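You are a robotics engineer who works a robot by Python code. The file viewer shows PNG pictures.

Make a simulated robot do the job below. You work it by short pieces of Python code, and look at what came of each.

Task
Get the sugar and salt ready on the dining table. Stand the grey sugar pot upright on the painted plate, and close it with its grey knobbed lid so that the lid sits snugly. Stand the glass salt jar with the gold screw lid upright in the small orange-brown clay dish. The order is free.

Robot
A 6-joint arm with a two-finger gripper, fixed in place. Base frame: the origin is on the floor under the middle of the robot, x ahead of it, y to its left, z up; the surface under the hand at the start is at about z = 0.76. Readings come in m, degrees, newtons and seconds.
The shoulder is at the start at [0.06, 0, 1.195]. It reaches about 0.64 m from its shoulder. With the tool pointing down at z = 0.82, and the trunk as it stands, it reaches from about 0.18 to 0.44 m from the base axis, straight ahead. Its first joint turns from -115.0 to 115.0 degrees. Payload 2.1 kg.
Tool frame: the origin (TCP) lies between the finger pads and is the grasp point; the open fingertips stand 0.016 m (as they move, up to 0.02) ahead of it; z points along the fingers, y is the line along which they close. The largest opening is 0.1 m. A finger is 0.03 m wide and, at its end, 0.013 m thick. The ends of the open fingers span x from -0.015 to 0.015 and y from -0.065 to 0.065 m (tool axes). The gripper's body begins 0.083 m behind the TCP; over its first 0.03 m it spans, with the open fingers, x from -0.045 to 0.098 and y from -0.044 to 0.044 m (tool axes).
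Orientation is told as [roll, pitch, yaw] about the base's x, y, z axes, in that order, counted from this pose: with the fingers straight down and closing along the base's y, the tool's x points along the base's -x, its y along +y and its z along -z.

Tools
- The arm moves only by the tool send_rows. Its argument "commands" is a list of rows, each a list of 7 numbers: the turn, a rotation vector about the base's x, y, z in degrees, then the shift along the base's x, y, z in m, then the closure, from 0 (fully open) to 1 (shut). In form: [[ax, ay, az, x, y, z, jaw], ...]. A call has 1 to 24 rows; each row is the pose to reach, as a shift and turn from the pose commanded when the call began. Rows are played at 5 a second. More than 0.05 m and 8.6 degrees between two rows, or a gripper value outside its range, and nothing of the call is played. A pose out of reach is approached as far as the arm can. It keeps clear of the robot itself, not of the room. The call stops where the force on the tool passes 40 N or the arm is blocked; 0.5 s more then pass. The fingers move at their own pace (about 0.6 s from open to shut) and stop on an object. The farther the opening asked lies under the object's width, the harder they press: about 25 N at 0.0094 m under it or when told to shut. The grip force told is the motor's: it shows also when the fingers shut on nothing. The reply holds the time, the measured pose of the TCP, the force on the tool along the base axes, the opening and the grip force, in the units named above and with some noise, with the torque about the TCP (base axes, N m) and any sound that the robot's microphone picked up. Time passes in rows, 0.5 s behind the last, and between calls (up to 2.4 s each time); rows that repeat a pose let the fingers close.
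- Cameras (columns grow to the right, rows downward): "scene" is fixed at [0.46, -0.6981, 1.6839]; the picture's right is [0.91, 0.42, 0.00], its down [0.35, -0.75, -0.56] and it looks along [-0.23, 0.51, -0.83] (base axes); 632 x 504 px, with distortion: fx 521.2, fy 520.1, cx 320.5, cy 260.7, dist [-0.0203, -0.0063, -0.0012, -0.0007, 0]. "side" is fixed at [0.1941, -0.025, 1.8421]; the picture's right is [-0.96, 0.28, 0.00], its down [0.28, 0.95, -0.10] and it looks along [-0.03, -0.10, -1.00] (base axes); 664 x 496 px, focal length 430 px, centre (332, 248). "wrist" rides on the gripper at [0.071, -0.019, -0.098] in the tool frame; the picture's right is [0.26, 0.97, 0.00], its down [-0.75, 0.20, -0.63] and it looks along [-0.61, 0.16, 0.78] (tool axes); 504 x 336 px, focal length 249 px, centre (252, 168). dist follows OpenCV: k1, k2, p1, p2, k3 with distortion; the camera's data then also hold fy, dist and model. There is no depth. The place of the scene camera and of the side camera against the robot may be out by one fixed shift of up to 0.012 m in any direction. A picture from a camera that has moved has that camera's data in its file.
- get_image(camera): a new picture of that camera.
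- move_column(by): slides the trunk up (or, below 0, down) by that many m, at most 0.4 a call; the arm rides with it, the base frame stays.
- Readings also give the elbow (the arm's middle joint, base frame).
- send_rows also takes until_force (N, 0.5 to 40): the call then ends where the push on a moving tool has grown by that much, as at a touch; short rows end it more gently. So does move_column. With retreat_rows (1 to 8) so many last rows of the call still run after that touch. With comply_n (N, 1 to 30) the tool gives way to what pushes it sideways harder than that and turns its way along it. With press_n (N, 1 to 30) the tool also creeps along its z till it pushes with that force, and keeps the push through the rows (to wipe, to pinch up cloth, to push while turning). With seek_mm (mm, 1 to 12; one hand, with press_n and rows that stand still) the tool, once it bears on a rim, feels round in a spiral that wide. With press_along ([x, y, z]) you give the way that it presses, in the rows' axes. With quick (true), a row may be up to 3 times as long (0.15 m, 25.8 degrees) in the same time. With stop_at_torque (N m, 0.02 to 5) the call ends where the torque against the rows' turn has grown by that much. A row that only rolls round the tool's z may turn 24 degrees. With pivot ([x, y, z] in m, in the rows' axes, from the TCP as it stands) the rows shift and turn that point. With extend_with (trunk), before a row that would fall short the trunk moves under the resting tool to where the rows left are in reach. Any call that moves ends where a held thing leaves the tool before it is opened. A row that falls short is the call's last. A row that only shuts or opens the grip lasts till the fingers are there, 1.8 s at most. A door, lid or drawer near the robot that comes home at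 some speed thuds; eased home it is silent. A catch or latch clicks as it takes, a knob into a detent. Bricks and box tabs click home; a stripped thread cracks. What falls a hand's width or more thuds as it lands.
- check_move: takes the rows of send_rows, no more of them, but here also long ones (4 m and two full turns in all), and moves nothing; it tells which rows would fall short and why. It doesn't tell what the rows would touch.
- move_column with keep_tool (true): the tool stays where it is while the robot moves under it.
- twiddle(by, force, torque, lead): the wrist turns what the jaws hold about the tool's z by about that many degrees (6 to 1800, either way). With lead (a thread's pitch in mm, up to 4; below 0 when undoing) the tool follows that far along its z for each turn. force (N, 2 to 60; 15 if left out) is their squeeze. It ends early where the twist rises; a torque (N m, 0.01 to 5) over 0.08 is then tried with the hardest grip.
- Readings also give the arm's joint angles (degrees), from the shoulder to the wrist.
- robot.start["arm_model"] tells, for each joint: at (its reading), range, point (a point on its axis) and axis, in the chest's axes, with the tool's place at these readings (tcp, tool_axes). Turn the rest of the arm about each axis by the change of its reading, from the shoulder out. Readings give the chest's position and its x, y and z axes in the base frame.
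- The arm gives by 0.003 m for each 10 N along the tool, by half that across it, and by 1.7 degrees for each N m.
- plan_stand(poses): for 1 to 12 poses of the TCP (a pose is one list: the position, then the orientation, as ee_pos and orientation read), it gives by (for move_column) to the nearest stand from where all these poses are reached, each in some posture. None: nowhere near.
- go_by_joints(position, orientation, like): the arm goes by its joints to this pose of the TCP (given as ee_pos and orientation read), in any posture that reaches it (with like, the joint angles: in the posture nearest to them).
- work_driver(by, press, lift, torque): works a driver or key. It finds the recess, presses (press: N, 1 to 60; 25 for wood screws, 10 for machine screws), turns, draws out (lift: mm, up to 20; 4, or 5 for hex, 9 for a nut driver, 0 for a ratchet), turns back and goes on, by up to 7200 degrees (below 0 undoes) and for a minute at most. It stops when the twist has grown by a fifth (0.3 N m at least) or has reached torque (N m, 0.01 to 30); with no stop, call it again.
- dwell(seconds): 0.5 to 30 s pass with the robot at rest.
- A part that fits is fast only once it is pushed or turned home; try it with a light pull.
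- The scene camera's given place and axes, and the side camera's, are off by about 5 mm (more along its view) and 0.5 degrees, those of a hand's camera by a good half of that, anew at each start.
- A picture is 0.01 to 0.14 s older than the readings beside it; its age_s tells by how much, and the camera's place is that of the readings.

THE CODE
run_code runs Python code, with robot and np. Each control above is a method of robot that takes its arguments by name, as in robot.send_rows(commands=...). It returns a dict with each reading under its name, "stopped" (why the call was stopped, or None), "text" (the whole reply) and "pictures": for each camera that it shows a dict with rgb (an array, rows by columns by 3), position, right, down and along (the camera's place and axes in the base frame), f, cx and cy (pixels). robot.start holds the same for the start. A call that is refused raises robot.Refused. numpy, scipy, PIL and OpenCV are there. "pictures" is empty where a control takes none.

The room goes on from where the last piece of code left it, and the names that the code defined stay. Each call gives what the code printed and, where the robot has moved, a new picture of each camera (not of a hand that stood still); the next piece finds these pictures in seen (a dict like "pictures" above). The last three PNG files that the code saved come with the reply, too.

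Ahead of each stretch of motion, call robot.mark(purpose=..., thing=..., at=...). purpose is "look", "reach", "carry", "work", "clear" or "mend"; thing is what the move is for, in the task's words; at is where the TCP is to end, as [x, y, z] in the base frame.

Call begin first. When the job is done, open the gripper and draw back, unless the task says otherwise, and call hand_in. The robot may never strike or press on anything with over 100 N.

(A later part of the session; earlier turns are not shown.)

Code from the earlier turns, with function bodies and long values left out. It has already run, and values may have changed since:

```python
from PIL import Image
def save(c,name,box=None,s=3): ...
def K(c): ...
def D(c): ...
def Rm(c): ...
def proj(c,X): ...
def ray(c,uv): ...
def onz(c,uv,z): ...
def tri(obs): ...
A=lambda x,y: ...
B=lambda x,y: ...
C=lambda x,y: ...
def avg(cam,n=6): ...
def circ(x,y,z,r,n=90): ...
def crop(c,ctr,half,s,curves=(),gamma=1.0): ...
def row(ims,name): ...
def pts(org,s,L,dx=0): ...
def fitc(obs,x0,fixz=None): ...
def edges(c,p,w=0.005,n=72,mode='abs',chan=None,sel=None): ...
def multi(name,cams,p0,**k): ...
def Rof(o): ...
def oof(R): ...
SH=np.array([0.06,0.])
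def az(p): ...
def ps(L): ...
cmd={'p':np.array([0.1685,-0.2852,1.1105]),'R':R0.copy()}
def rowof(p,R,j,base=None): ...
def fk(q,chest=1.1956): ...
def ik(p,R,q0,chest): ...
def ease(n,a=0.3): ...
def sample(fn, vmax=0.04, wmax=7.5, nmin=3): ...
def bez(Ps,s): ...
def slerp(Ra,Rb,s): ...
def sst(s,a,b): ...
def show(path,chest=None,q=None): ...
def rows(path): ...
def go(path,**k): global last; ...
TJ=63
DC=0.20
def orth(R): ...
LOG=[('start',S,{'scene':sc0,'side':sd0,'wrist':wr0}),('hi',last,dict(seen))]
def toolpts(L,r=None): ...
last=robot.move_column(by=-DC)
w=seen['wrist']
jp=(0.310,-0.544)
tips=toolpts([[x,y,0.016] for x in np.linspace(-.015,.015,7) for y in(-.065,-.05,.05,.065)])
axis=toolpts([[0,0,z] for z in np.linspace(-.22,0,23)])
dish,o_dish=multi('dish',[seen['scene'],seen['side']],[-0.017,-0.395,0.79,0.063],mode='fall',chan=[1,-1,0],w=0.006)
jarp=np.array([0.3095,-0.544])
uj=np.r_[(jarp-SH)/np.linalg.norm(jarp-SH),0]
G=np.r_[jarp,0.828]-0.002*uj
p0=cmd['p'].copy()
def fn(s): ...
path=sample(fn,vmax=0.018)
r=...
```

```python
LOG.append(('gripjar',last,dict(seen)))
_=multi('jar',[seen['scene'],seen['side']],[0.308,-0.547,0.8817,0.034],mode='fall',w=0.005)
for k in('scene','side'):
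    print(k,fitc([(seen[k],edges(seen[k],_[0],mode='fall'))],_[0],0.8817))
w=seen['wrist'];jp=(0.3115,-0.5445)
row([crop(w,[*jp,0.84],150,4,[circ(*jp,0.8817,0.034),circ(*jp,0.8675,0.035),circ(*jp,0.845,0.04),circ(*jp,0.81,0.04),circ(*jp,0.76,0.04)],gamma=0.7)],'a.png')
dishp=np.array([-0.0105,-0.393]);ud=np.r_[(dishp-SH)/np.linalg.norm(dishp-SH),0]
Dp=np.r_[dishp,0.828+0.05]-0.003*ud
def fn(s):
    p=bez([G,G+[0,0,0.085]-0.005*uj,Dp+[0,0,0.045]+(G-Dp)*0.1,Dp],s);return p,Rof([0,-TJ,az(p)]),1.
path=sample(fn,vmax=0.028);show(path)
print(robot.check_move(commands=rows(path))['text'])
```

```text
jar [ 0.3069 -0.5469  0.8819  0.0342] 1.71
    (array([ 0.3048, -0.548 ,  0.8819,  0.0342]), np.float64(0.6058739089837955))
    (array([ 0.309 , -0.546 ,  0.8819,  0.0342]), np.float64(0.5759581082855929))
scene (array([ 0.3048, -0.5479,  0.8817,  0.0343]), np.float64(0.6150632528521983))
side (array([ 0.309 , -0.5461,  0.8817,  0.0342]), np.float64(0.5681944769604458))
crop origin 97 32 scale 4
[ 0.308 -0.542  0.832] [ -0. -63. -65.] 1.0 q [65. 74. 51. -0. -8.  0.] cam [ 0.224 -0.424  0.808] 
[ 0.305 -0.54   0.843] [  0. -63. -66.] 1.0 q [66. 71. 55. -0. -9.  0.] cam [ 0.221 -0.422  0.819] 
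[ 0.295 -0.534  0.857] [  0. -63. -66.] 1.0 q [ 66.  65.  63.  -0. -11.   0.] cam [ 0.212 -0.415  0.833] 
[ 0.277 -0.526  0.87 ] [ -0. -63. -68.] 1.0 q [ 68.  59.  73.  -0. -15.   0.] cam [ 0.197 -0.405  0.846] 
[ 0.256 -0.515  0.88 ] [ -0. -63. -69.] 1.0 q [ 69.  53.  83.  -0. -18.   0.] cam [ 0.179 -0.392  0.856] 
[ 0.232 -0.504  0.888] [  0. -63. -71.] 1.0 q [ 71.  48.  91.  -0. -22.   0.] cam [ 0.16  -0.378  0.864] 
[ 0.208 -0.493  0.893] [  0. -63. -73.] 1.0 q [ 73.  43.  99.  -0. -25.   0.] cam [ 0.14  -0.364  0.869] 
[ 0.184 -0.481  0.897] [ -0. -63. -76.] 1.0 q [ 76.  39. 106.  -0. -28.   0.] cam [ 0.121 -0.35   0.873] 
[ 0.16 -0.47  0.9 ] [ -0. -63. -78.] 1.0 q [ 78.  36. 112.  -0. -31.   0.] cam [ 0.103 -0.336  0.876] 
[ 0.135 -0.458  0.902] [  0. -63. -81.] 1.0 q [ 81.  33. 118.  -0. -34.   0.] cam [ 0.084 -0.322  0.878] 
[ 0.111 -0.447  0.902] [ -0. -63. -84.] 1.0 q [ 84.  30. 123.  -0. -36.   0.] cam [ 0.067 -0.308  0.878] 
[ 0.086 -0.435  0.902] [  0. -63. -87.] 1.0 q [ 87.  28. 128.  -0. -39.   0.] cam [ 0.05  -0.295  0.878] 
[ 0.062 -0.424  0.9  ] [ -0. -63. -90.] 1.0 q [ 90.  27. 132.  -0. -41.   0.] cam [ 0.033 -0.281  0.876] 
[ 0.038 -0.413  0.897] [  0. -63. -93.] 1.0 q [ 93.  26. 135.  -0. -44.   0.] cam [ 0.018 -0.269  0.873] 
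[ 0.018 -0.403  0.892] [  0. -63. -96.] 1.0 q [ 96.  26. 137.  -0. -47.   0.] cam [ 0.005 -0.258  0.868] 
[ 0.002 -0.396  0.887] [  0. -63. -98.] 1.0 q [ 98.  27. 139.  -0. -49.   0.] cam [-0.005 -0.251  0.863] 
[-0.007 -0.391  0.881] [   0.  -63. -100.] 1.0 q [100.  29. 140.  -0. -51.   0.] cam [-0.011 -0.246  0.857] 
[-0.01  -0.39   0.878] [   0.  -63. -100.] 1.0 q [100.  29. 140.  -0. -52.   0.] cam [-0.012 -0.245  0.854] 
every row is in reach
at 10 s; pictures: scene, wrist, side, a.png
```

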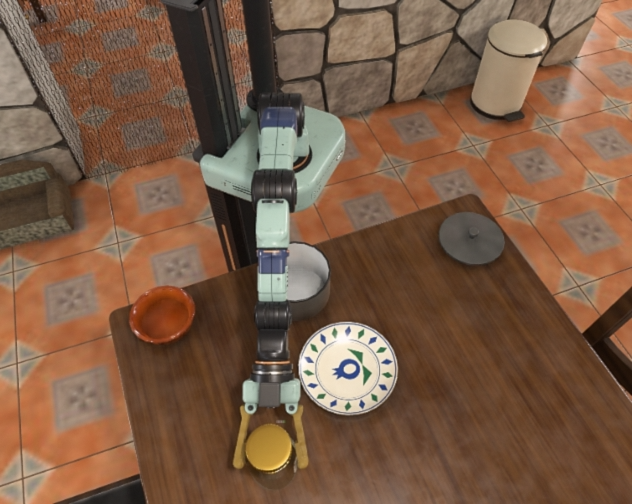

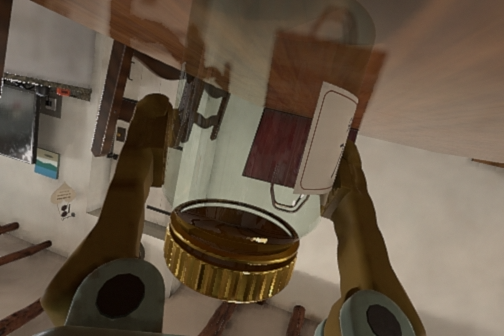

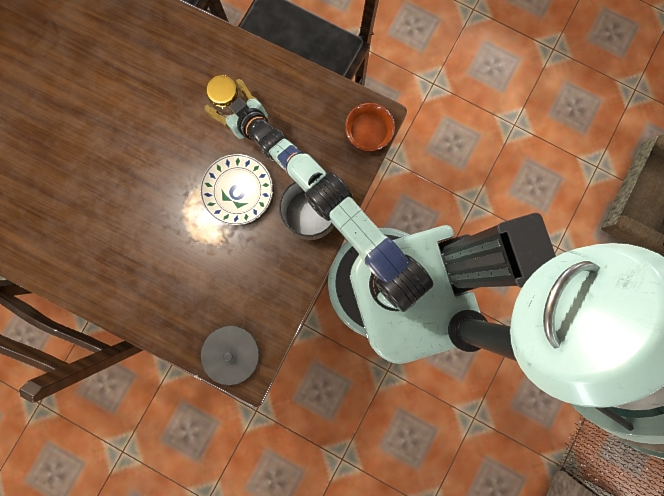

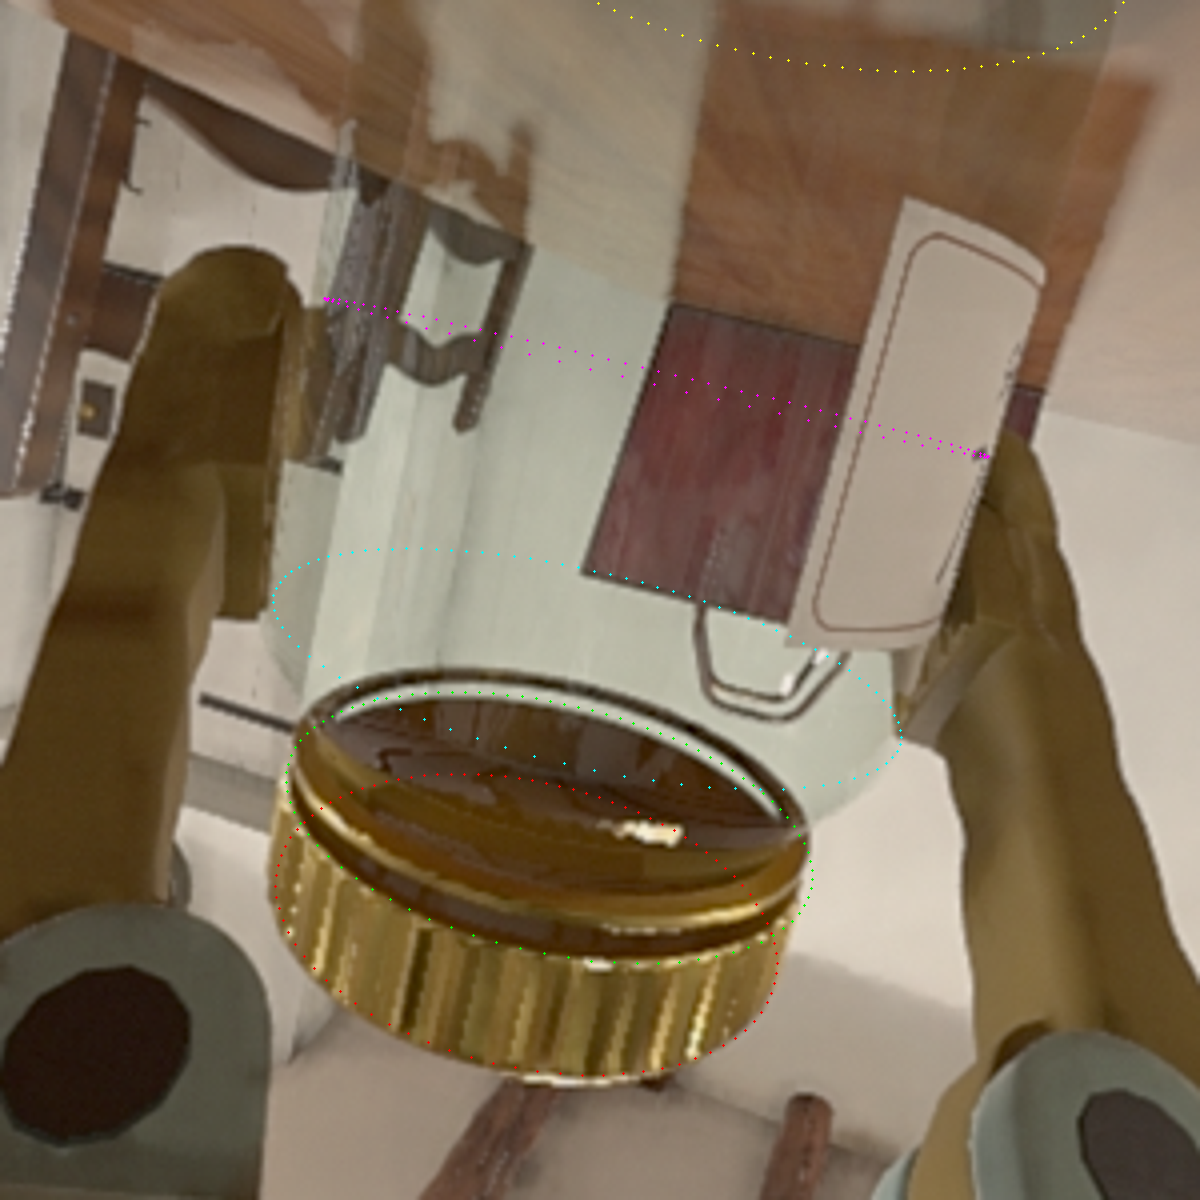

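```python
robot.mark(purpose='carry',thing='glass salt jar into the clay dish',at=[float(Dp[0]),float(Dp[1]),0.833])
r=go(path)
```

```text
time_s: 11.5
ee_pos: [0.1971, -0.4864, 0.8941]
orientation: [-0.1, -63.0, -74.2]
ft_force: [0.6, 0.4, 0.4]
wrist_torque: [0.0, -0.02, 0.04]
finger_gap: 0.0315
grip_force: 0.1
joint angles: [74.4, 41.2, 0.0, 102.7, 0.0, -26.9, -0.1]
elbow: [0.1035, -0.1614, 1.1406]
joints allow a turn about the tool's z of: [170.0, -170.0]
trunk travel left (down, up): [-0.63, 0.36]
chest position: [0.0003, -0.0005, 0.9944]
chest axes: [[1.0, -0.0001, -0.0003], [0.0001, 1.0, 0.0002], [0.0003, -0.0002, 1.0]]
stopped in row 8: the held thing left the tool; the commanded pose is now the measured one
STOPPED stopped in row 8: the held thing left the tool; the commanded pose is now the measured one
at 12 s; pictures: scene, wrist, side
```

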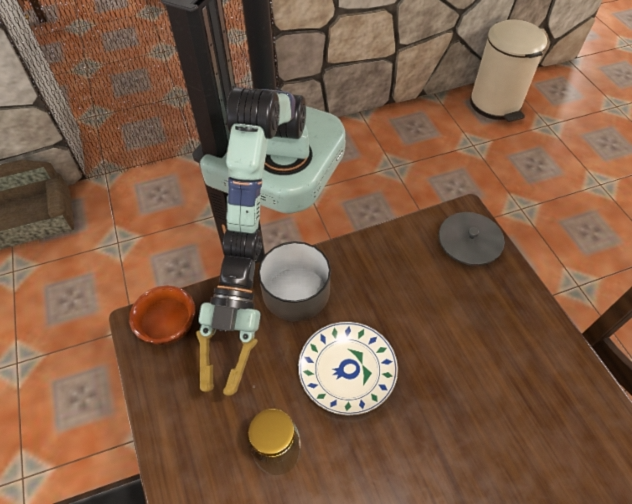

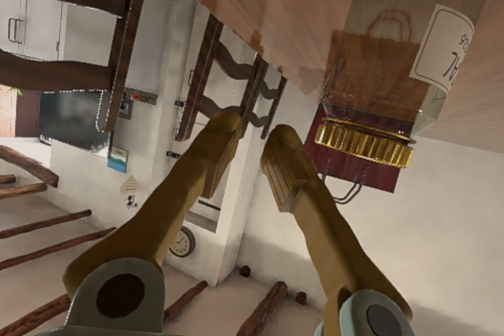

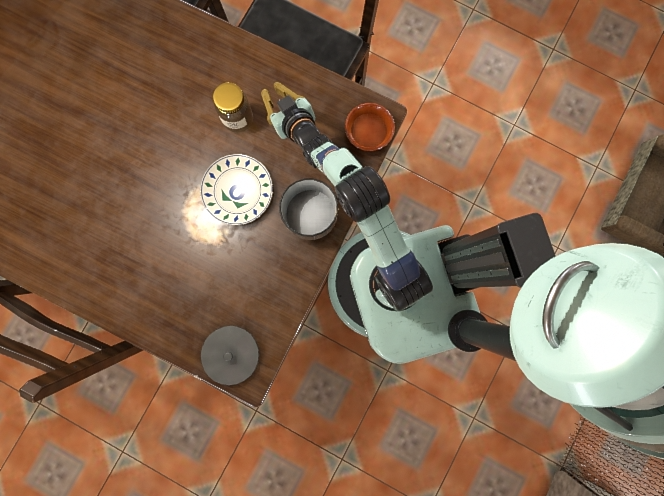

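```python
LOG.append(('slip',last,dict(seen)))
cur={}
for k in('scene','side','wrist'):
    rr=robot.get_image(camera=k);cur[k]=rr['pictures'][k]
print(rr['text'])
print(onz(cur['scene'],[[271,430]],0.8817),onz(cur['side'],[[228,95]],0.8817))
p,_=multi('jar',[cur['scene'],cur['side']],[0.293,-0.524,0.8817,0.034],mode='fall',w=0.007)
e={k:fitc([(cur[k],edges(cur[k],p,mode='fall'))],p,0.8817)[0] for k in('scene','side')}
print(e['scene'][:2]+[0.0066,0.0042],e['side'][:2]+[0.0023,0.0022])
jp=(e['scene'][:2]+[0.0066,0.0042]+e['side'][:2]+[0.0023,0.0022])/2
row([crop(cur['wrist'],[*jp,0.85],110,5,[circ(*jp,0.8817,0.034),circ(*jp,0.8675,0.035),circ(*jp,0.845,0.04),circ(*jp,0.81,0.04)],gamma=0.7)],'a.png')
row([crop(cur['scene'],[0.25,-0.5,0.88],75,6,gamma=0.7),crop(cur['side'],[0.25,-0.5,0.88],50,9,gamma=0.7)],'b.png')
```

```text
taken
[[ 0.2963 -0.5243  0.8817]] [[ 0.2979 -0.5283  0.8817]]
jar [ 0.3008 -0.5237  0.8816  0.0344] 1.86
    (array([ 0.2981, -0.525 ,  0.8816,  0.0344]), np.float64(1.231899879836791))
    (array([ 0.3026, -0.5229,  0.8816,  0.0341]), np.float64(0.6285946182138579))
[ 0.3047 -0.5209] [ 0.3049 -0.5207]
crop origin 268 4 scale 5
crop origin 177 328 scale 6
crop origin 201 50 scale 9
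at 12 s; pictures: a.png, b.png
```

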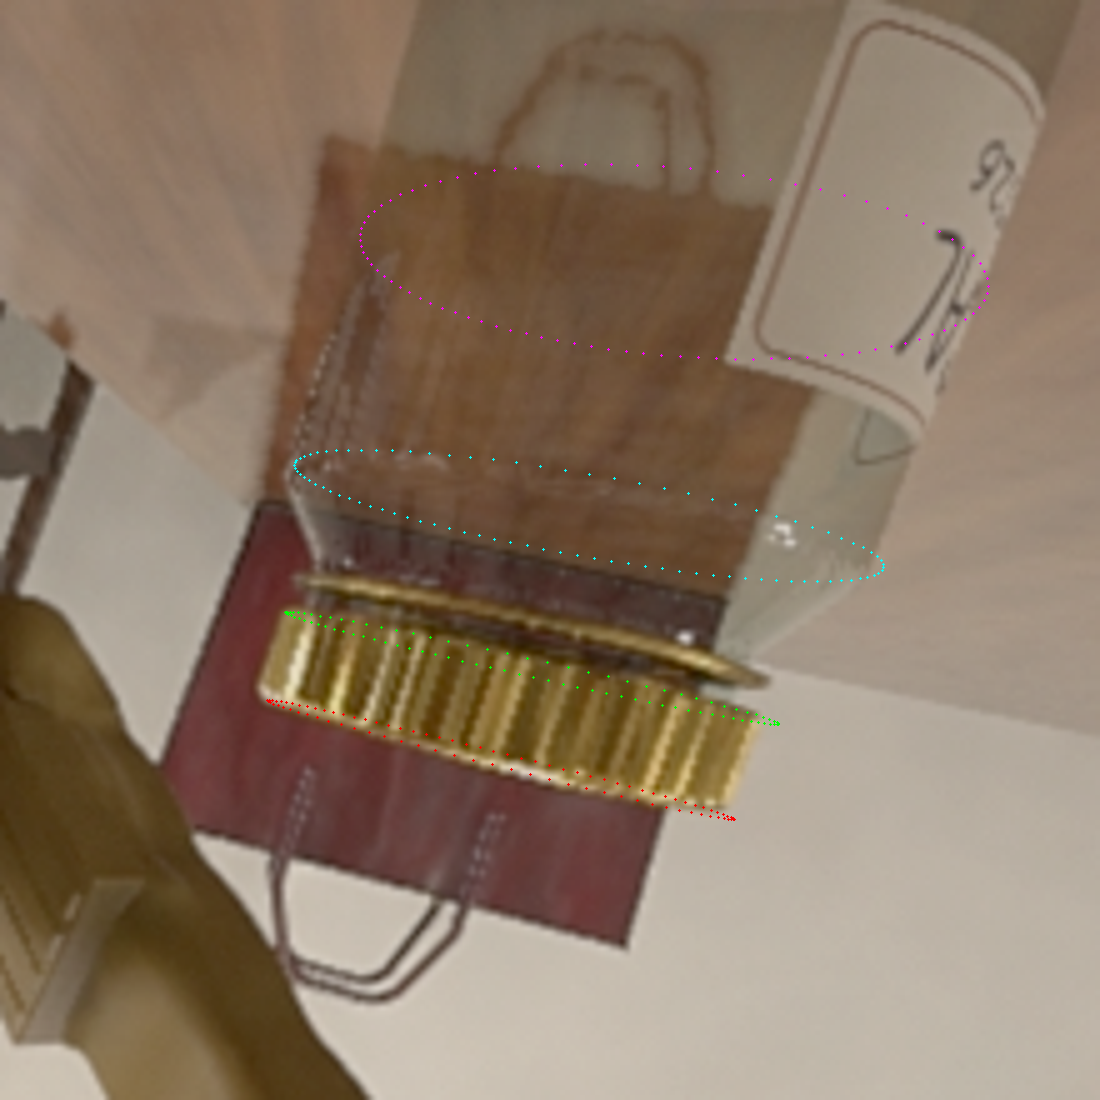

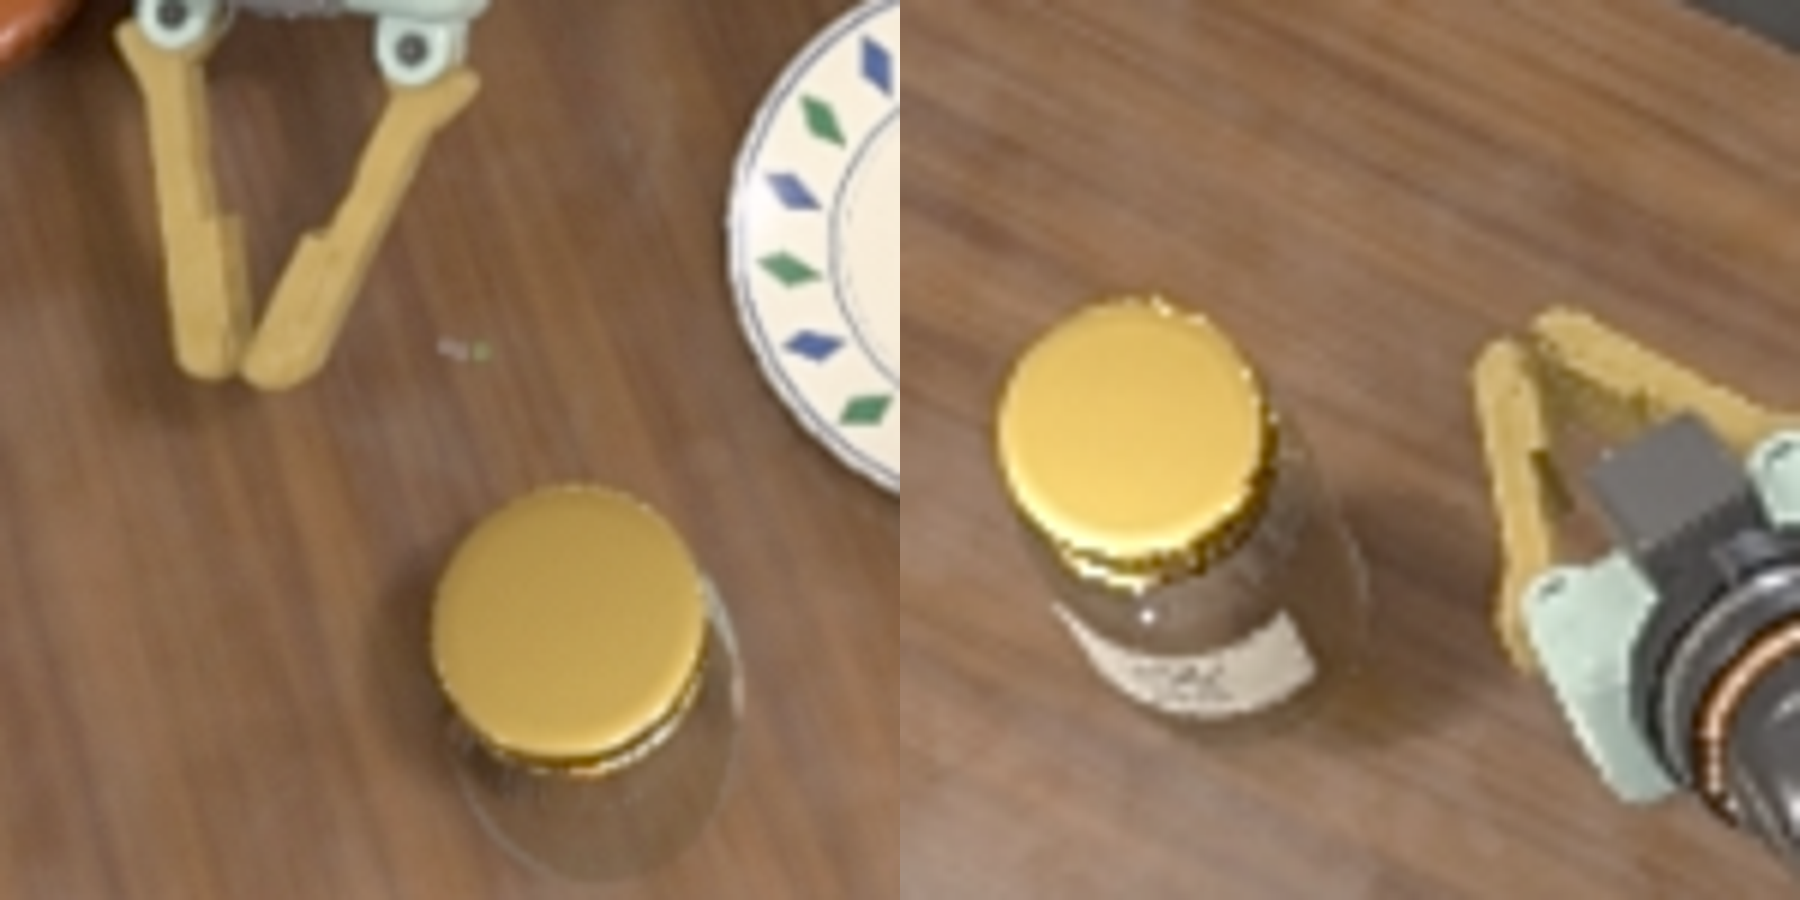

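```python
def go(path,**k):
    global last
    last=robot.send_rows(commands=rows(path),**k)
    print('\n'.join(l for l in last['text'].split('\n') if not l.startswith(('chest axes','elbow','trunk','joints allow'))))
    if last['stopped'] is None: cmd['p'],cmd['R']=np.array(path[-1][0]),path[-1][1]
    else: cmd['p'],cmd['R']=np.array(last['ee_pos']),Rof(last['orientation'])
    return last
print(fk(last['joint angles'],last['chest position'][2])[0])
cmd['p'],cmd['R']=np.array(last['ee_pos']),Rof([0,-63,-74.3])
jarp=np.array([0.304,-0.5215]);uj=np.r_[(jarp-SH)/np.linalg.norm(jarp-SH),0]
G=np.r_[jarp,0.872]+0.004*uj
pre=np.r_[jarp,0.889]-0.064*uj;p0=cmd['p'].copy()
def fn(s):
    p=bez([p0,pre],s);return p,Rof([0,-TJ,az(p)]),0.
path=sample(fn,vmax=0.022);show(path)
robot.mark(purpose='mend',thing='glass salt jar, to grip it anew by its lid',at=list(map(float,G)))
r=go(path)
```

```text
[ 0.1959 -0.4868  0.8939]
[ 0.207 -0.484  0.893] [ -0. -63. -73.] 0.0 q [ 73.  41. 103.  -0. -27.   0.] cam [ 0.139 -0.355  0.87 ] 
[ 0.227 -0.478  0.892] [ -0. -63. -71.] 0.0 q [ 71.  42. 102.  -0. -27.   0.] cam [ 0.154 -0.353  0.868] 
[ 0.247 -0.472  0.891] [ -0. -63. -68.] 0.0 q [ 68.  42. 102.  -0. -27.   0.] cam [ 0.169 -0.35   0.867] 
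[ 0.267 -0.466  0.89 ] [  0. -63. -66.] 0.0 q [ 66.  43. 101.  -0. -27.   0.] cam [ 0.184 -0.348  0.866] 
[ 0.277 -0.464  0.889] [  0. -63. -65.] 0.0 q [ 65.  43. 100.  -0. -26.   0.] cam [ 0.191 -0.346  0.865] 
time_s: 13.4
ee_pos: [0.2756, -0.4644, 0.8887]
orientation: [0.4, -62.8, -65.3]
ft_force: [-0.7, 0.0, -0.3]
wrist_torque: [0.04, -0.02, 0.01]
finger_gap: 0.1
grip_force: 0.1
joint angles: [65.2, 43.3, 0.0, 100.2, -0.7, -26.4, 0.6]
chest position: [0.0001, -0.0004, 0.9944]
at 13 s; pictures: scene, wrist, side
```

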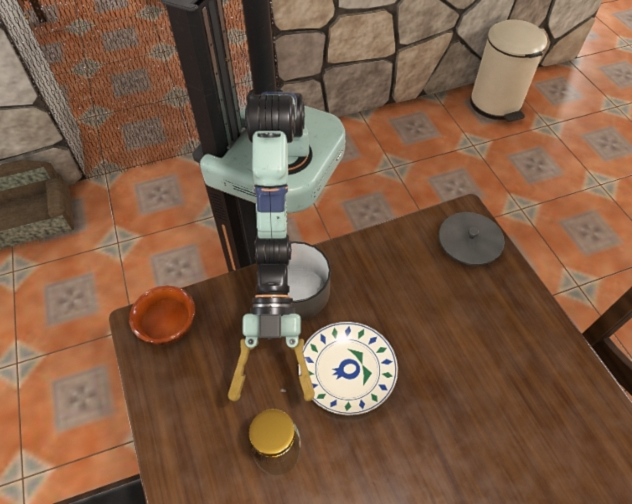

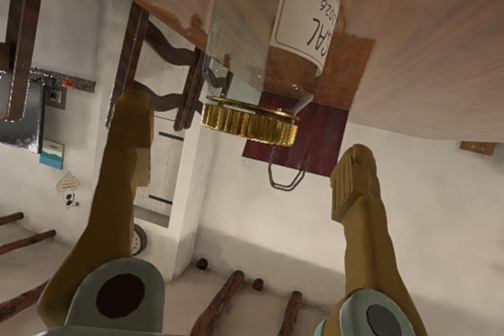

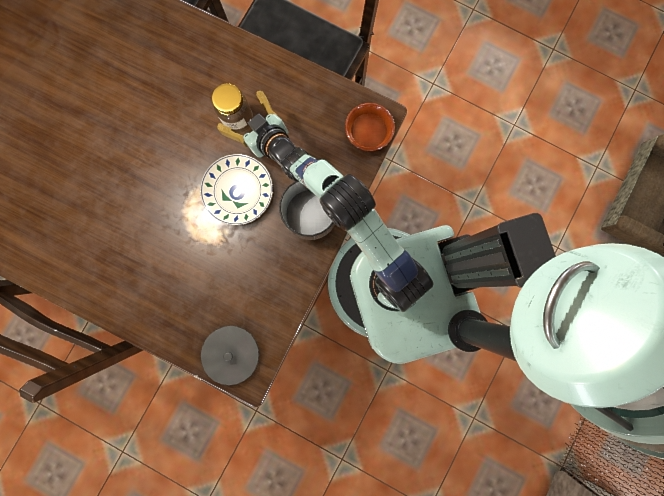

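```python
LOG.append(('prejar2',last,dict(seen)))
cur=seen
p,_=multi('jar',[cur['scene'],cur['side']],[0.3,-0.524,0.8817,0.034],mode='fall',w=0.005)
e={k:fitc([(cur[k],edges(cur[k],p,mode='fall'))],p,0.8817)[0] for k in('scene','side')}
print(e['scene'][:2]+[0.0066,0.0042],e['side'][:2]+[0.0023,0.0022])
jp=jarp
row([crop(cur['wrist'],[*jp,0.87],80,6,[circ(*jp,0.8817,0.034),circ(*jp,0.8675,0.035),circ(*jp,0.845,0.04),circ(*jp,0.81,0.04)],gamma=0.7)],'a.png')
```

```text
jar [ 0.3009 -0.5237  0.8816  0.0343] 1.89
    (array([ 0.2981, -0.5251,  0.8816,  0.0344]), np.float64(1.3073654929251572))
    (array([ 0.3026, -0.523 ,  0.8816,  0.034 ]), np.float64(0.6465642985603215))
[ 0.3047 -0.5208] [ 0.3049 -0.5207]
crop origin 169 37 scale 6
at 13 s; pictures: a.png
```

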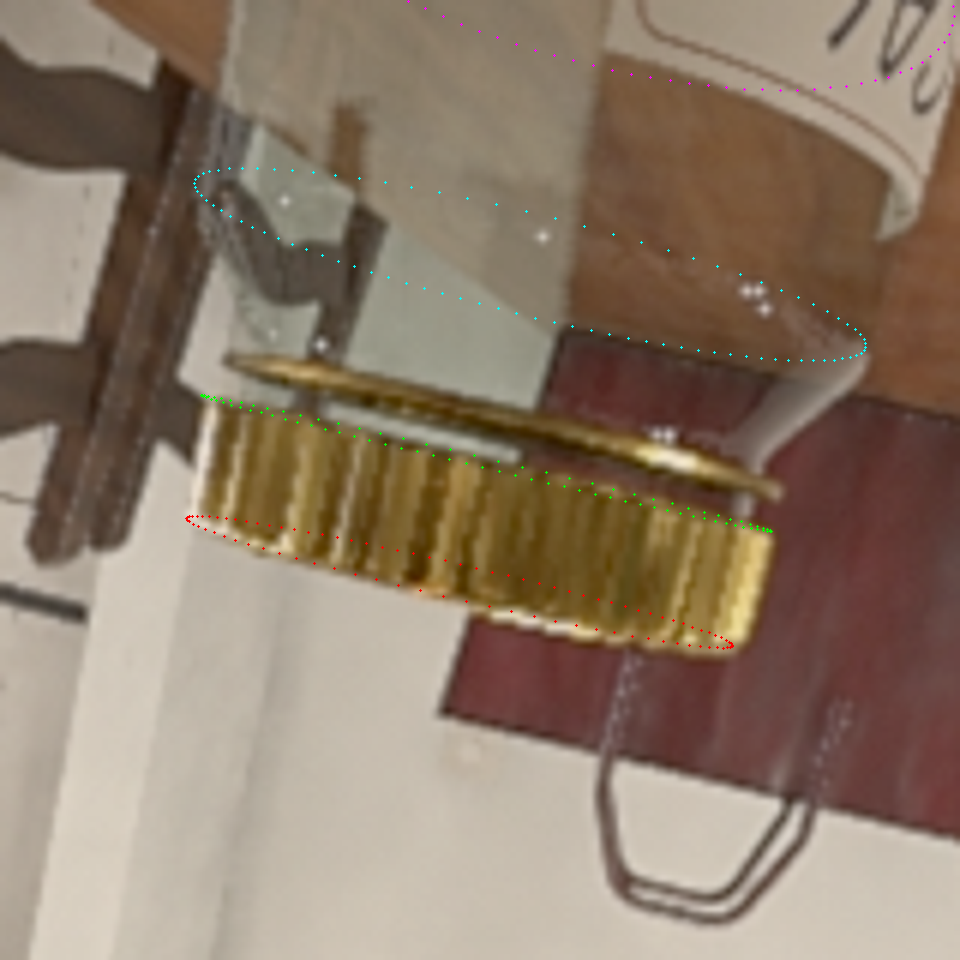

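```python
p0=cmd['p'].copy()
def fn(s):
    p=bez([p0,G],s);return p,Rof([0,-TJ,az(p)]),0.
path=sample(fn,vmax=0.016)
r=go(path);Rg=path[-1][1]
if r['stopped'] is None and np.linalg.norm(r['ft_force'])<4:
    r=go([(G,Rg,1.0)]);w1=robot.get_image(camera='wrist')['pictures']['wrist'];r1=r
    if 0.06<r['finger_gap']<0.08:
        r=go([(G+[0,0,d],Rg,1.0) for d in(0.002,0.005,0.009,0.013)])
        w2=robot.get_image(camera='wrist')['pictures']['wrist']
        row([np.array(Image.fromarray(w['rgb']).crop((100,0,400,260)).resize((900,780),Image.BICUBIC)) for w in(w1,w2)],'a.png')
```

```text
time_s: 15.0
ee_pos: [0.3042, -0.5256, 0.8705]
orientation: [0.4, -62.8, -65.3]
ft_force: [-0.2, 0.1, -0.7]
wrist_torque: [0.01, -0.02, 0.02]
finger_gap: 0.1
grip_force: 0.1
joint angles: [65.2, 61.7, 0.0, 66.1, -1.7, -10.7, 1.7]
chest position: [0.0001, -0.0004, 0.9944]
time_s: 16.1
ee_pos: [0.3047, -0.5256, 0.8709]
orientation: [0.3, -63.0, -65.1]
ft_force: [-0.4, 0.5, 0.0]
mean force: [0.25, -0.31, 0.33]
wrist_torque: [0.0, 0.01, 0.03]
finger_gap: 0.0702
grip_force: 24.6
joint angles: [65.1, 61.7, 0.0, 66.1, -1.4, -10.8, 1.4]
chest position: [0.0002, -0.0003, 0.9944]
time_s: 17.3
ee_pos: [0.3053, -0.5251, 0.8838]
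orientation: [0.4, -62.9, -65.2]
ft_force: [-0.8, -0.6, -1.9]
wrist_torque: [-0.02, 0.0, -0.01]
finger_gap: 0.0702
grip_force: 24.7
joint angles: [65.1, 59.4, 0.0, 67.0, -1.9, -9.3, 1.9]
chest position: [0.0003, -0.0006, 0.9944]
at 17 s; pictures: scene, wrist, side, a.png
```

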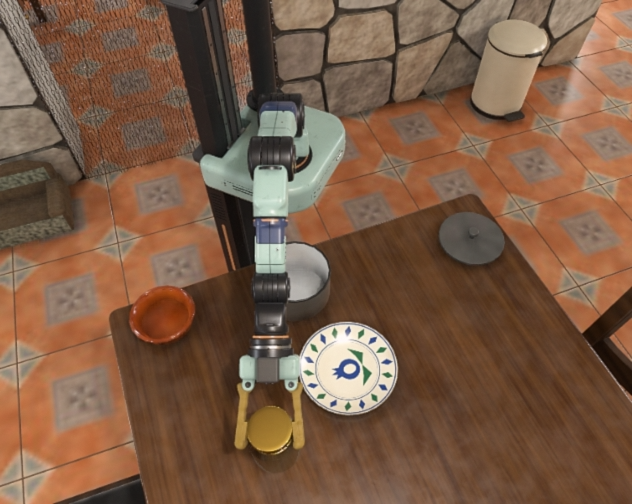

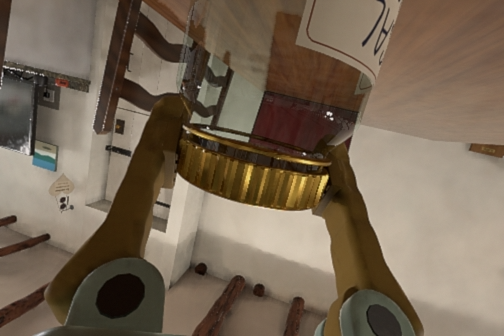

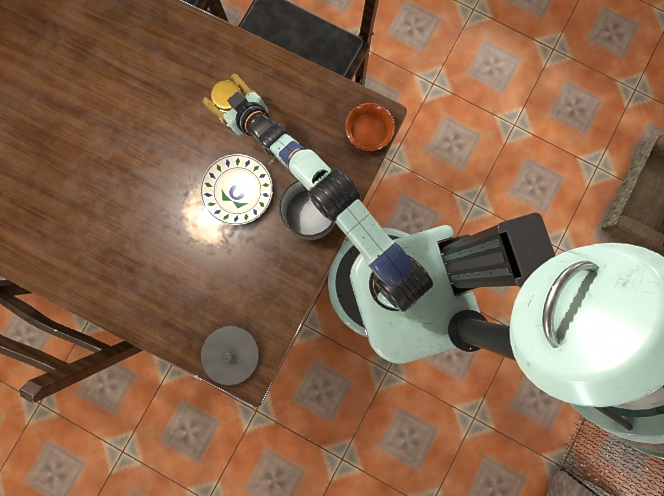

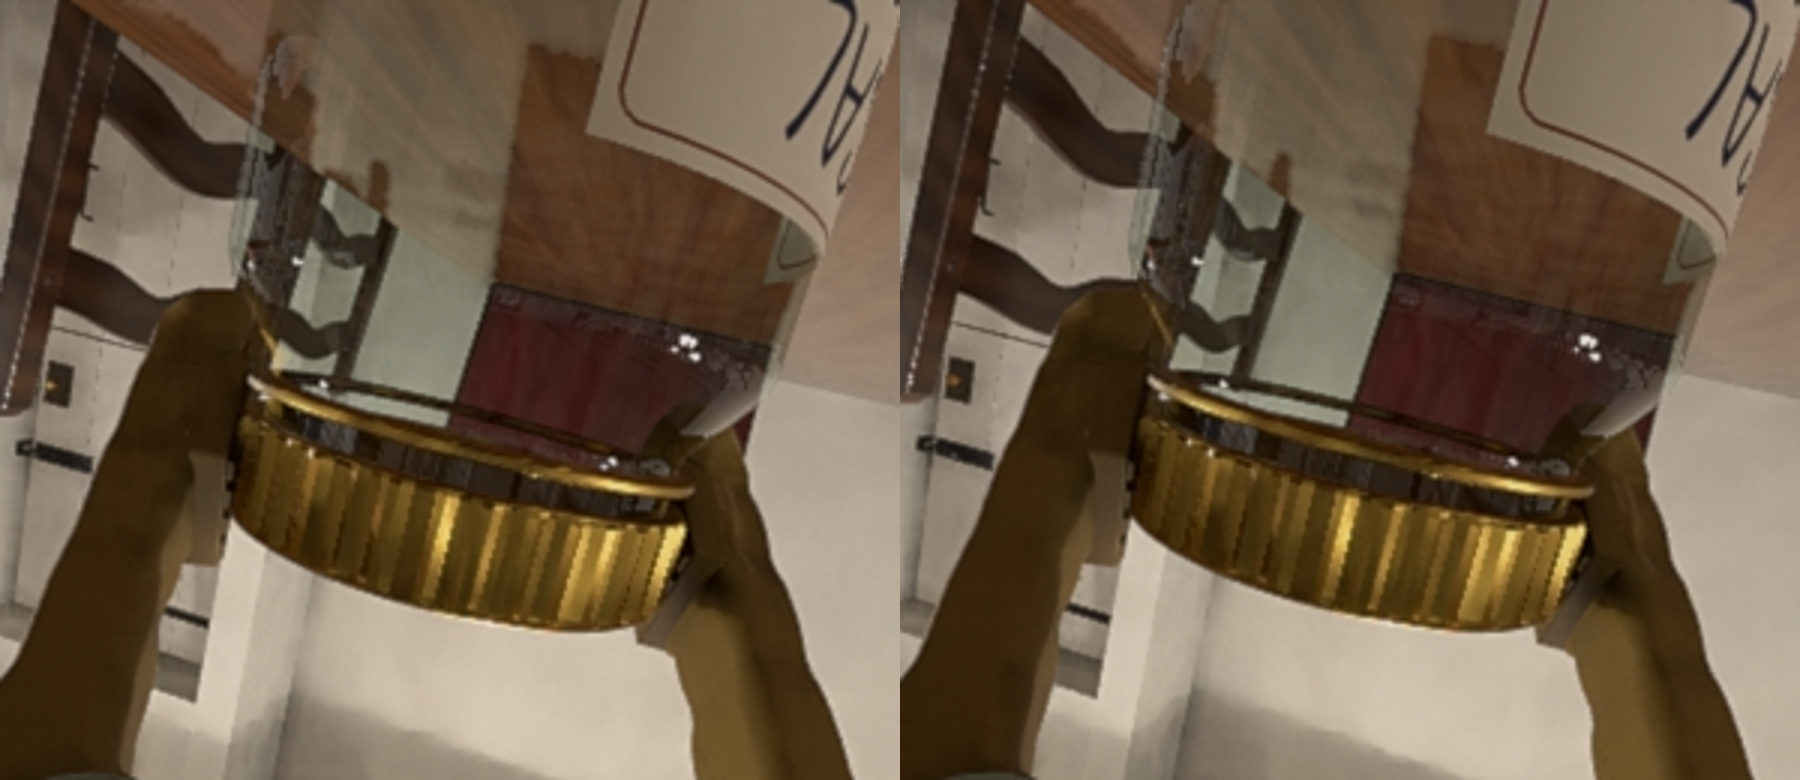

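```python
Dp=np.r_[dishp,0.872+0.05]+0.004*ud;p0=cmd['p'].copy()
def fn(s):
    p=bez([p0,p0+[0,0,0.035]+(Dp-p0)*0.05,Dp+[0,0,0.025]+(p0-Dp)*0.2,Dp],s);return p,Rof([0,-TJ,az(p)]),1.
path=sample(fn,vmax=0.024);show(path[::3])
ck=robot.check_move(commands=rows(path))['text'];print(ck)
if ck.startswith('every'):
    robot.mark(purpose='carry',thing='glass salt jar into the clay dish',at=[float(Dp[0]),float(Dp[1]),0.877])
    r=go(path)
```

```text
[ 0.304 -0.524  0.888] [ -0. -63. -65.] 1.0 q [65. 59. 68. -0. -9.  0.] cam [ 0.218 -0.407  0.864] 
[ 0.267 -0.51   0.906] [  0. -63. -68.] 1.0 q [ 68.  48.  83.  -0. -14.   0.] cam [ 0.188 -0.388  0.882] 
[ 0.204 -0.484  0.919] [  0. -63. -73.] 1.0 q [ 73.  37. 102.  -0. -22.   0.] cam [ 0.137 -0.356  0.895] 
[ 0.14  -0.458  0.926] [ -0. -63. -80.] 1.0 q [ 80.  28. 117.  -0. -28.   0.] cam [ 0.088 -0.322  0.902] 
[ 0.074 -0.432  0.929] [  0. -63. -88.] 1.0 q [ 88.  21. 128.  -0. -32.   0.] cam [ 0.042 -0.29   0.905] 
[ 0.015 -0.407  0.926] [  0. -63. -96.] 1.0 q [ 96.  18. 135.  -0. -36.   0.] cam [ 0.002 -0.263  0.902] 
[-0.011 -0.397  0.922] [   0.  -63. -100.] 1.0 q [100.  18. 137.  -0. -38.   0.] cam [-0.014 -0.252  0.898] 
every row is in reach
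time_s: 21.6
ee_pos: [-0.012, -0.398, 0.9209]
orientation: [-0.2, -62.8, -100.1]
ft_force: [0.1, -0.3, -2.2]
wrist_torque: [-0.03, 0.01, -0.04]
finger_gap: 0.0702
grip_force: 24.9
joint angles: [100.2, 18.3, 0.0, 137.1, 0.0, -38.1, -0.1]
chest position: [0.0001, -0.0006, 0.9944]
at 22 s; pictures: scene, wrist, side
```

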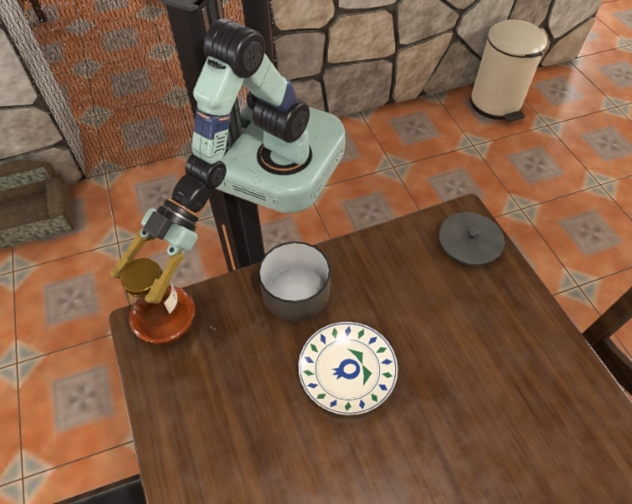

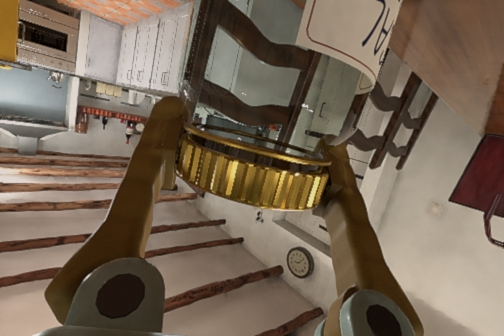

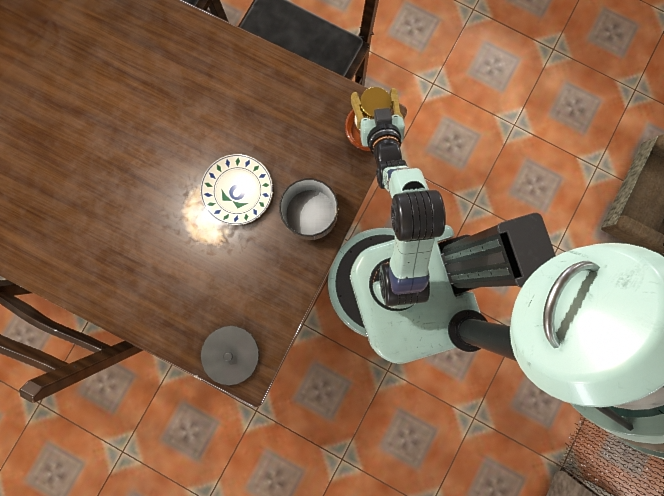

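```python
LOG.append(('overdish',last,dict(seen)))
ims=[]
for k,d,h,s in(('scene',(-0.0169,-0.3959),56,8),('side',(-0.0136,-0.3941),56,8)):
    ims.append(crop(seen[k],[*d,0.85],h,s,[circ(*d,0.7918,0.0623),circ(*d,0.9317,0.0343),circ(*d,0.81,0.0395)],gamma=0.6))
row(ims,'a.png')
```

```text
crop origin 98 242 scale 8
crop origin 315 61 scale 8
at 22 s; pictures: a.png
```

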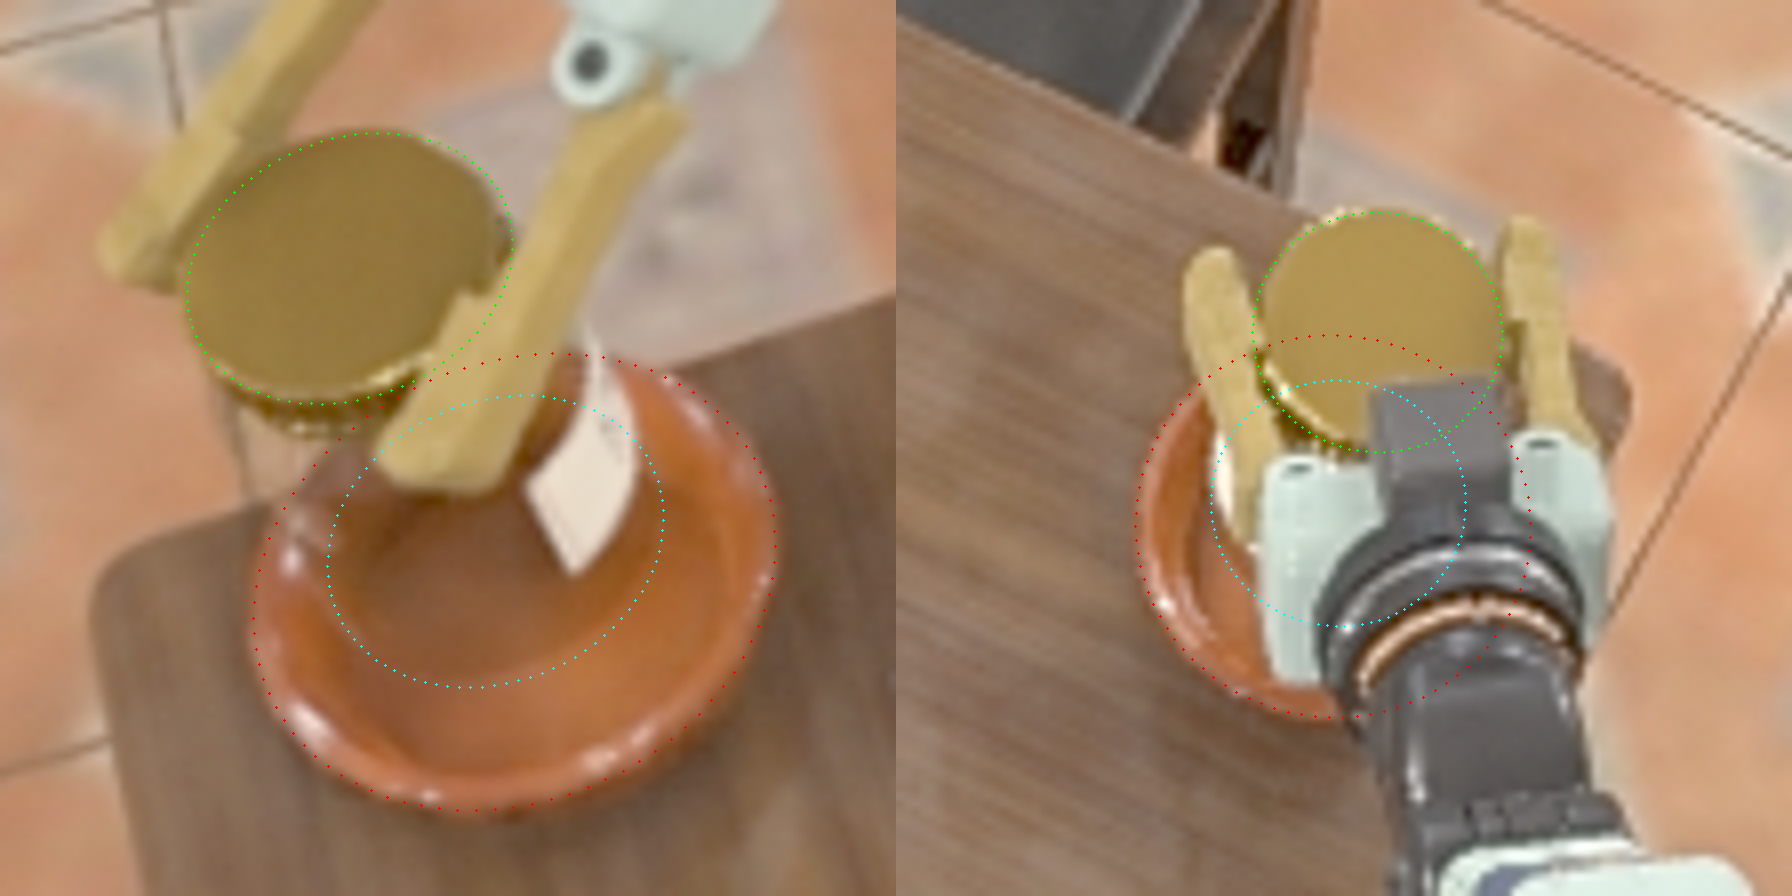

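```python
p0=cmd['p'].copy();Rd=cmd['R']
path=[(np.r_[p0[:2],z],Rd,1.) for z in(0.917,0.912,0.907,0.902,0.897,0.892,0.888,0.885,0.882,0.8795,0.877,0.875,0.873,0.871)]
r=go(path,until_force=2.5)
```

```text
time_s: 24.6
ee_pos: [-0.0138, -0.3985, 0.8771]
orientation: [-0.2, -62.8, -100.1]
ft_force: [0.3, -0.2, -1.8]
wrist_torque: [0.0, -0.01, -0.03]
finger_gap: 0.0702
grip_force: 24.9
joint angles: [100.5, 29.9, 0.0, 137.4, -0.3, -50.0, 0.0]
chest position: [0.0001, -0.0005, 0.9944]
stopped in row 13: the force on the tool changed by as much as was asked; the commanded pose now lies on the row's line, as far along as the tool got
at 25 s; pictures: scene, wrist, side
```

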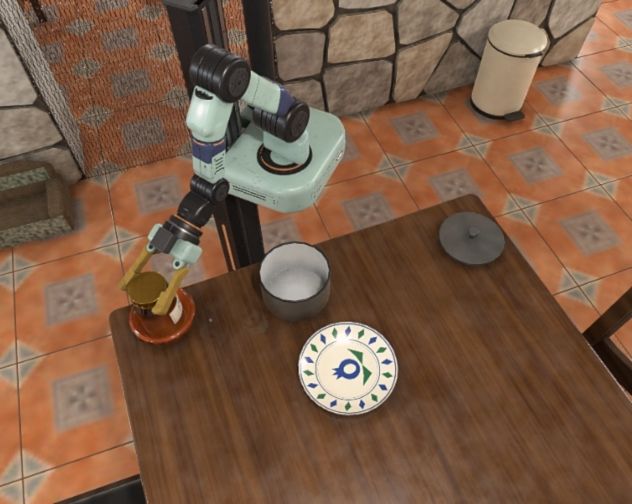

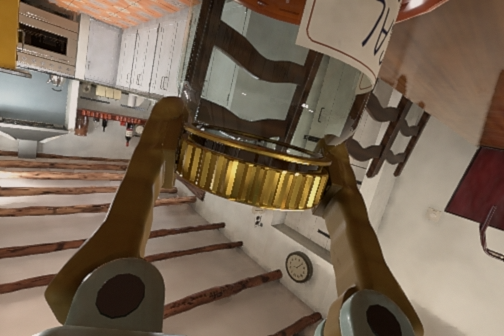

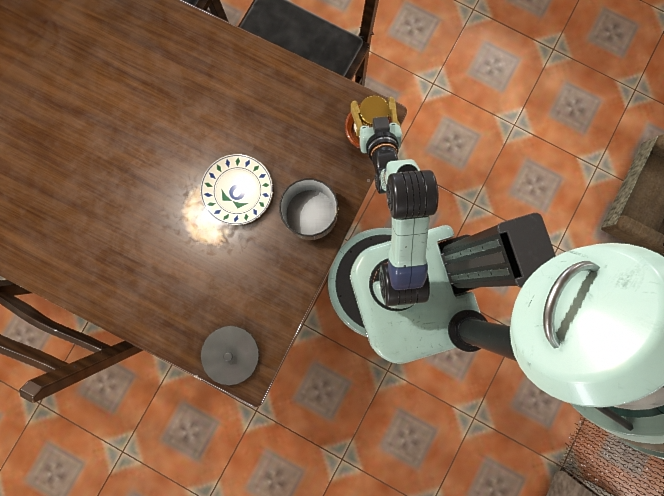

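```python
cmd['p'],cmd['R']=np.r_[p0[:2],last['ee_pos'][2]],Rd
robot.mark(purpose='clear',thing='glass salt jar, standing in the clay dish',at=list(map(float,cmd['p'])))
r=go([(cmd['p']-[0,0,0.0005],Rd,1.),(cmd['p']-[0,0,0.0005],Rd,0.)])
potp=np.array([0.194,-0.2265]);ZR=0.844;RW=0.0675
def Rpinch(beta,lean=13):
    n=np.array([np.cos(np.radians(beta)),np.sin(np.radians(beta)),0]);l=np.radians(lean)
    z=-n*np.sin(l)+np.array([0,0,-np.cos(l)]);y=-n*np.cos(l)+np.array([0,0,np.sin(l)])
    return np.c_[np.cross(y,z),y,z],n
Rp,n=Rpinch(190);print(oof(Rp))
prep=np.r_[potp,0.885]+RW*n
ch=last['chest position'][2]
qa,_=ik(cmd['p'],cmd['R'],np.array(last['joint angles']),ch)
qm,_=ik(cmd['p']+[0,0,0.13],Rof([0,-52,az(cmd['p'])]),qa,ch)
qb,_=ik(prep,Rp,np.array([85,10,0,120,0,50,0.]),ch);print(qa,qm,qb)
def fn(s):
    q=bez([qa,qm,qb],s)
    q[0]=qa[0]+(qb[0]-qa[0])*sst(s,0.2,1)
    for i in(4,6): q[i]=qa[i]+(qb[i]-qa[i])*sst(s,0.58,1)
    p,R=fk(q,ch);return p,orth(R),0.6*sst(s,0.5,0.9)
path=sample(fn,vmax=0.03);show(path)
def fingerpts(p,R,j):
    g=0.05*(1-j);L=[]
    for t in np.linspace(0,1,12):
        for x in(-.015,0,.015):
            for sg in(-1,1):
                for o in(0,.015): L.append([x,sg*(0.026*(1-t)+g*t+o),-0.077+0.095*t])
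    return p+np.array(L)@R.T
def cyl(X,c,r,zt): return np.min(np.maximum(np.hypot(X[:,0]-c[0],X[:,1]-c[1])-r,X[:,2]-zt))
print([round(cyl(fingerpts(*x),dishp,0.035,0.888),3) for x in path])
print(robot.check_move(commands=rows(path+[(np.r_[potp,0.826]+RW*n,Rp,0.6)]))['text'])
```

```text
time_s: 25.4
ee_pos: [-0.0124, -0.3973, 0.8772]
orientation: [-0.2, -62.8, -100.1]
ft_force: [0.2, 0.0, -0.7]
wrist_torque: [0.0, -0.01, 0.02]
finger_gap: 0.0996
grip_force: 0.1
joint angles: [100.4, 30.1, 0.0, 137.4, -0.3, -50.2, 0.0]
chest position: [-0.0, -0.0003, 0.9944]
[ 13.   0. -80.]
[100.1778  30.4124   0.     137.7139  -0.0166 -51.1237   0.0035] [100.1766   2.2035   0.     116.186    0.043    9.6131  -0.0544] [ 85.651   11.2475   0.     117.7306  16.1753  53.4421 -15.6097]
[-0.012 -0.4    0.882] [  -0.  -62. -100.] 0.0 q [100.  29. 136.  -0. -48.   0.] cam [-0.014 -0.255  0.86 ] 
[-0.013 -0.407  0.897] [  -0.  -60. -100.] 0.0 q [100.  24. 133.  -0. -37.   0.] cam [-0.015 -0.26   0.881] 
[-0.01  -0.406  0.914] [  -0.  -54. -100.] 0.0 q [100.  18. 128.  -0. -19.   0.] cam [-0.013 -0.259  0.913] 
[ 0.006 -0.396  0.92 ] [ -0. -47. -98.] 0.0 q [ 98.  14. 124.  -0.  -5.   0.] cam [-0.003 -0.25   0.936] 
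[ 0.025 -0.381  0.92 ] [ -0. -40. -95.] 0.0 q [ 95.  11. 122.  -0.   7.   0.] cam [ 0.01  -0.238  0.952] 
[ 0.043 -0.363  0.915] [  0. -34. -93.] 0.1 q [ 93.  10. 120.   0.  16.  -0.] cam [ 0.021 -0.225  0.964] 
[ 0.061 -0.342  0.909] [  1. -27. -90.] 0.27 q [ 91.   9. 119.   3.  25.  -3.] cam [ 0.032 -0.213  0.972] 
[ 0.08  -0.322  0.902] [  3. -21. -88.] 0.43 q [ 89.   9. 118.   6.  32.  -6.] cam [ 0.041 -0.201  0.978] 
[ 0.098 -0.3    0.897] [  6. -16. -86.] 0.55 q [ 87.   9. 118.  10.  38. -10.] cam [ 0.05  -0.191  0.982] 
[ 0.113 -0.278  0.892] [  9. -10. -83.] 0.6 q [ 86.  10. 118.  14.  44. -13.] cam [ 0.056 -0.18   0.986] 
[ 0.123 -0.258  0.888] [ 11.  -5. -81.] 0.6 q [ 86.  10. 118.  15.  49. -15.] cam [ 0.059 -0.171  0.989] 
[ 0.127 -0.244  0.886] [ 13.  -1. -80.] 0.6 q [ 86.  11. 118.  16.  52. -16.] cam [ 0.06  -0.165  0.991] 
[ 0.128 -0.238  0.885] [ 13.   0. -80.] 0.6 q [ 86.  11. 118.  16.  53. -16.] cam [ 0.06  -0.163  0.992] 
[np.float64(0.007), np.float64(0.007), np.float64(0.012), np.float64(0.009), np.float64(0.008), np.float64(0.004), np.float64(0.011), np.float64(0.034), np.float64(0.067), np.float64(0.093), np.float64(0.108), np.float64(0.117), np.float64(0.12)]
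every row is in reach
at 25 s; pictures: scene, wrist, side
```

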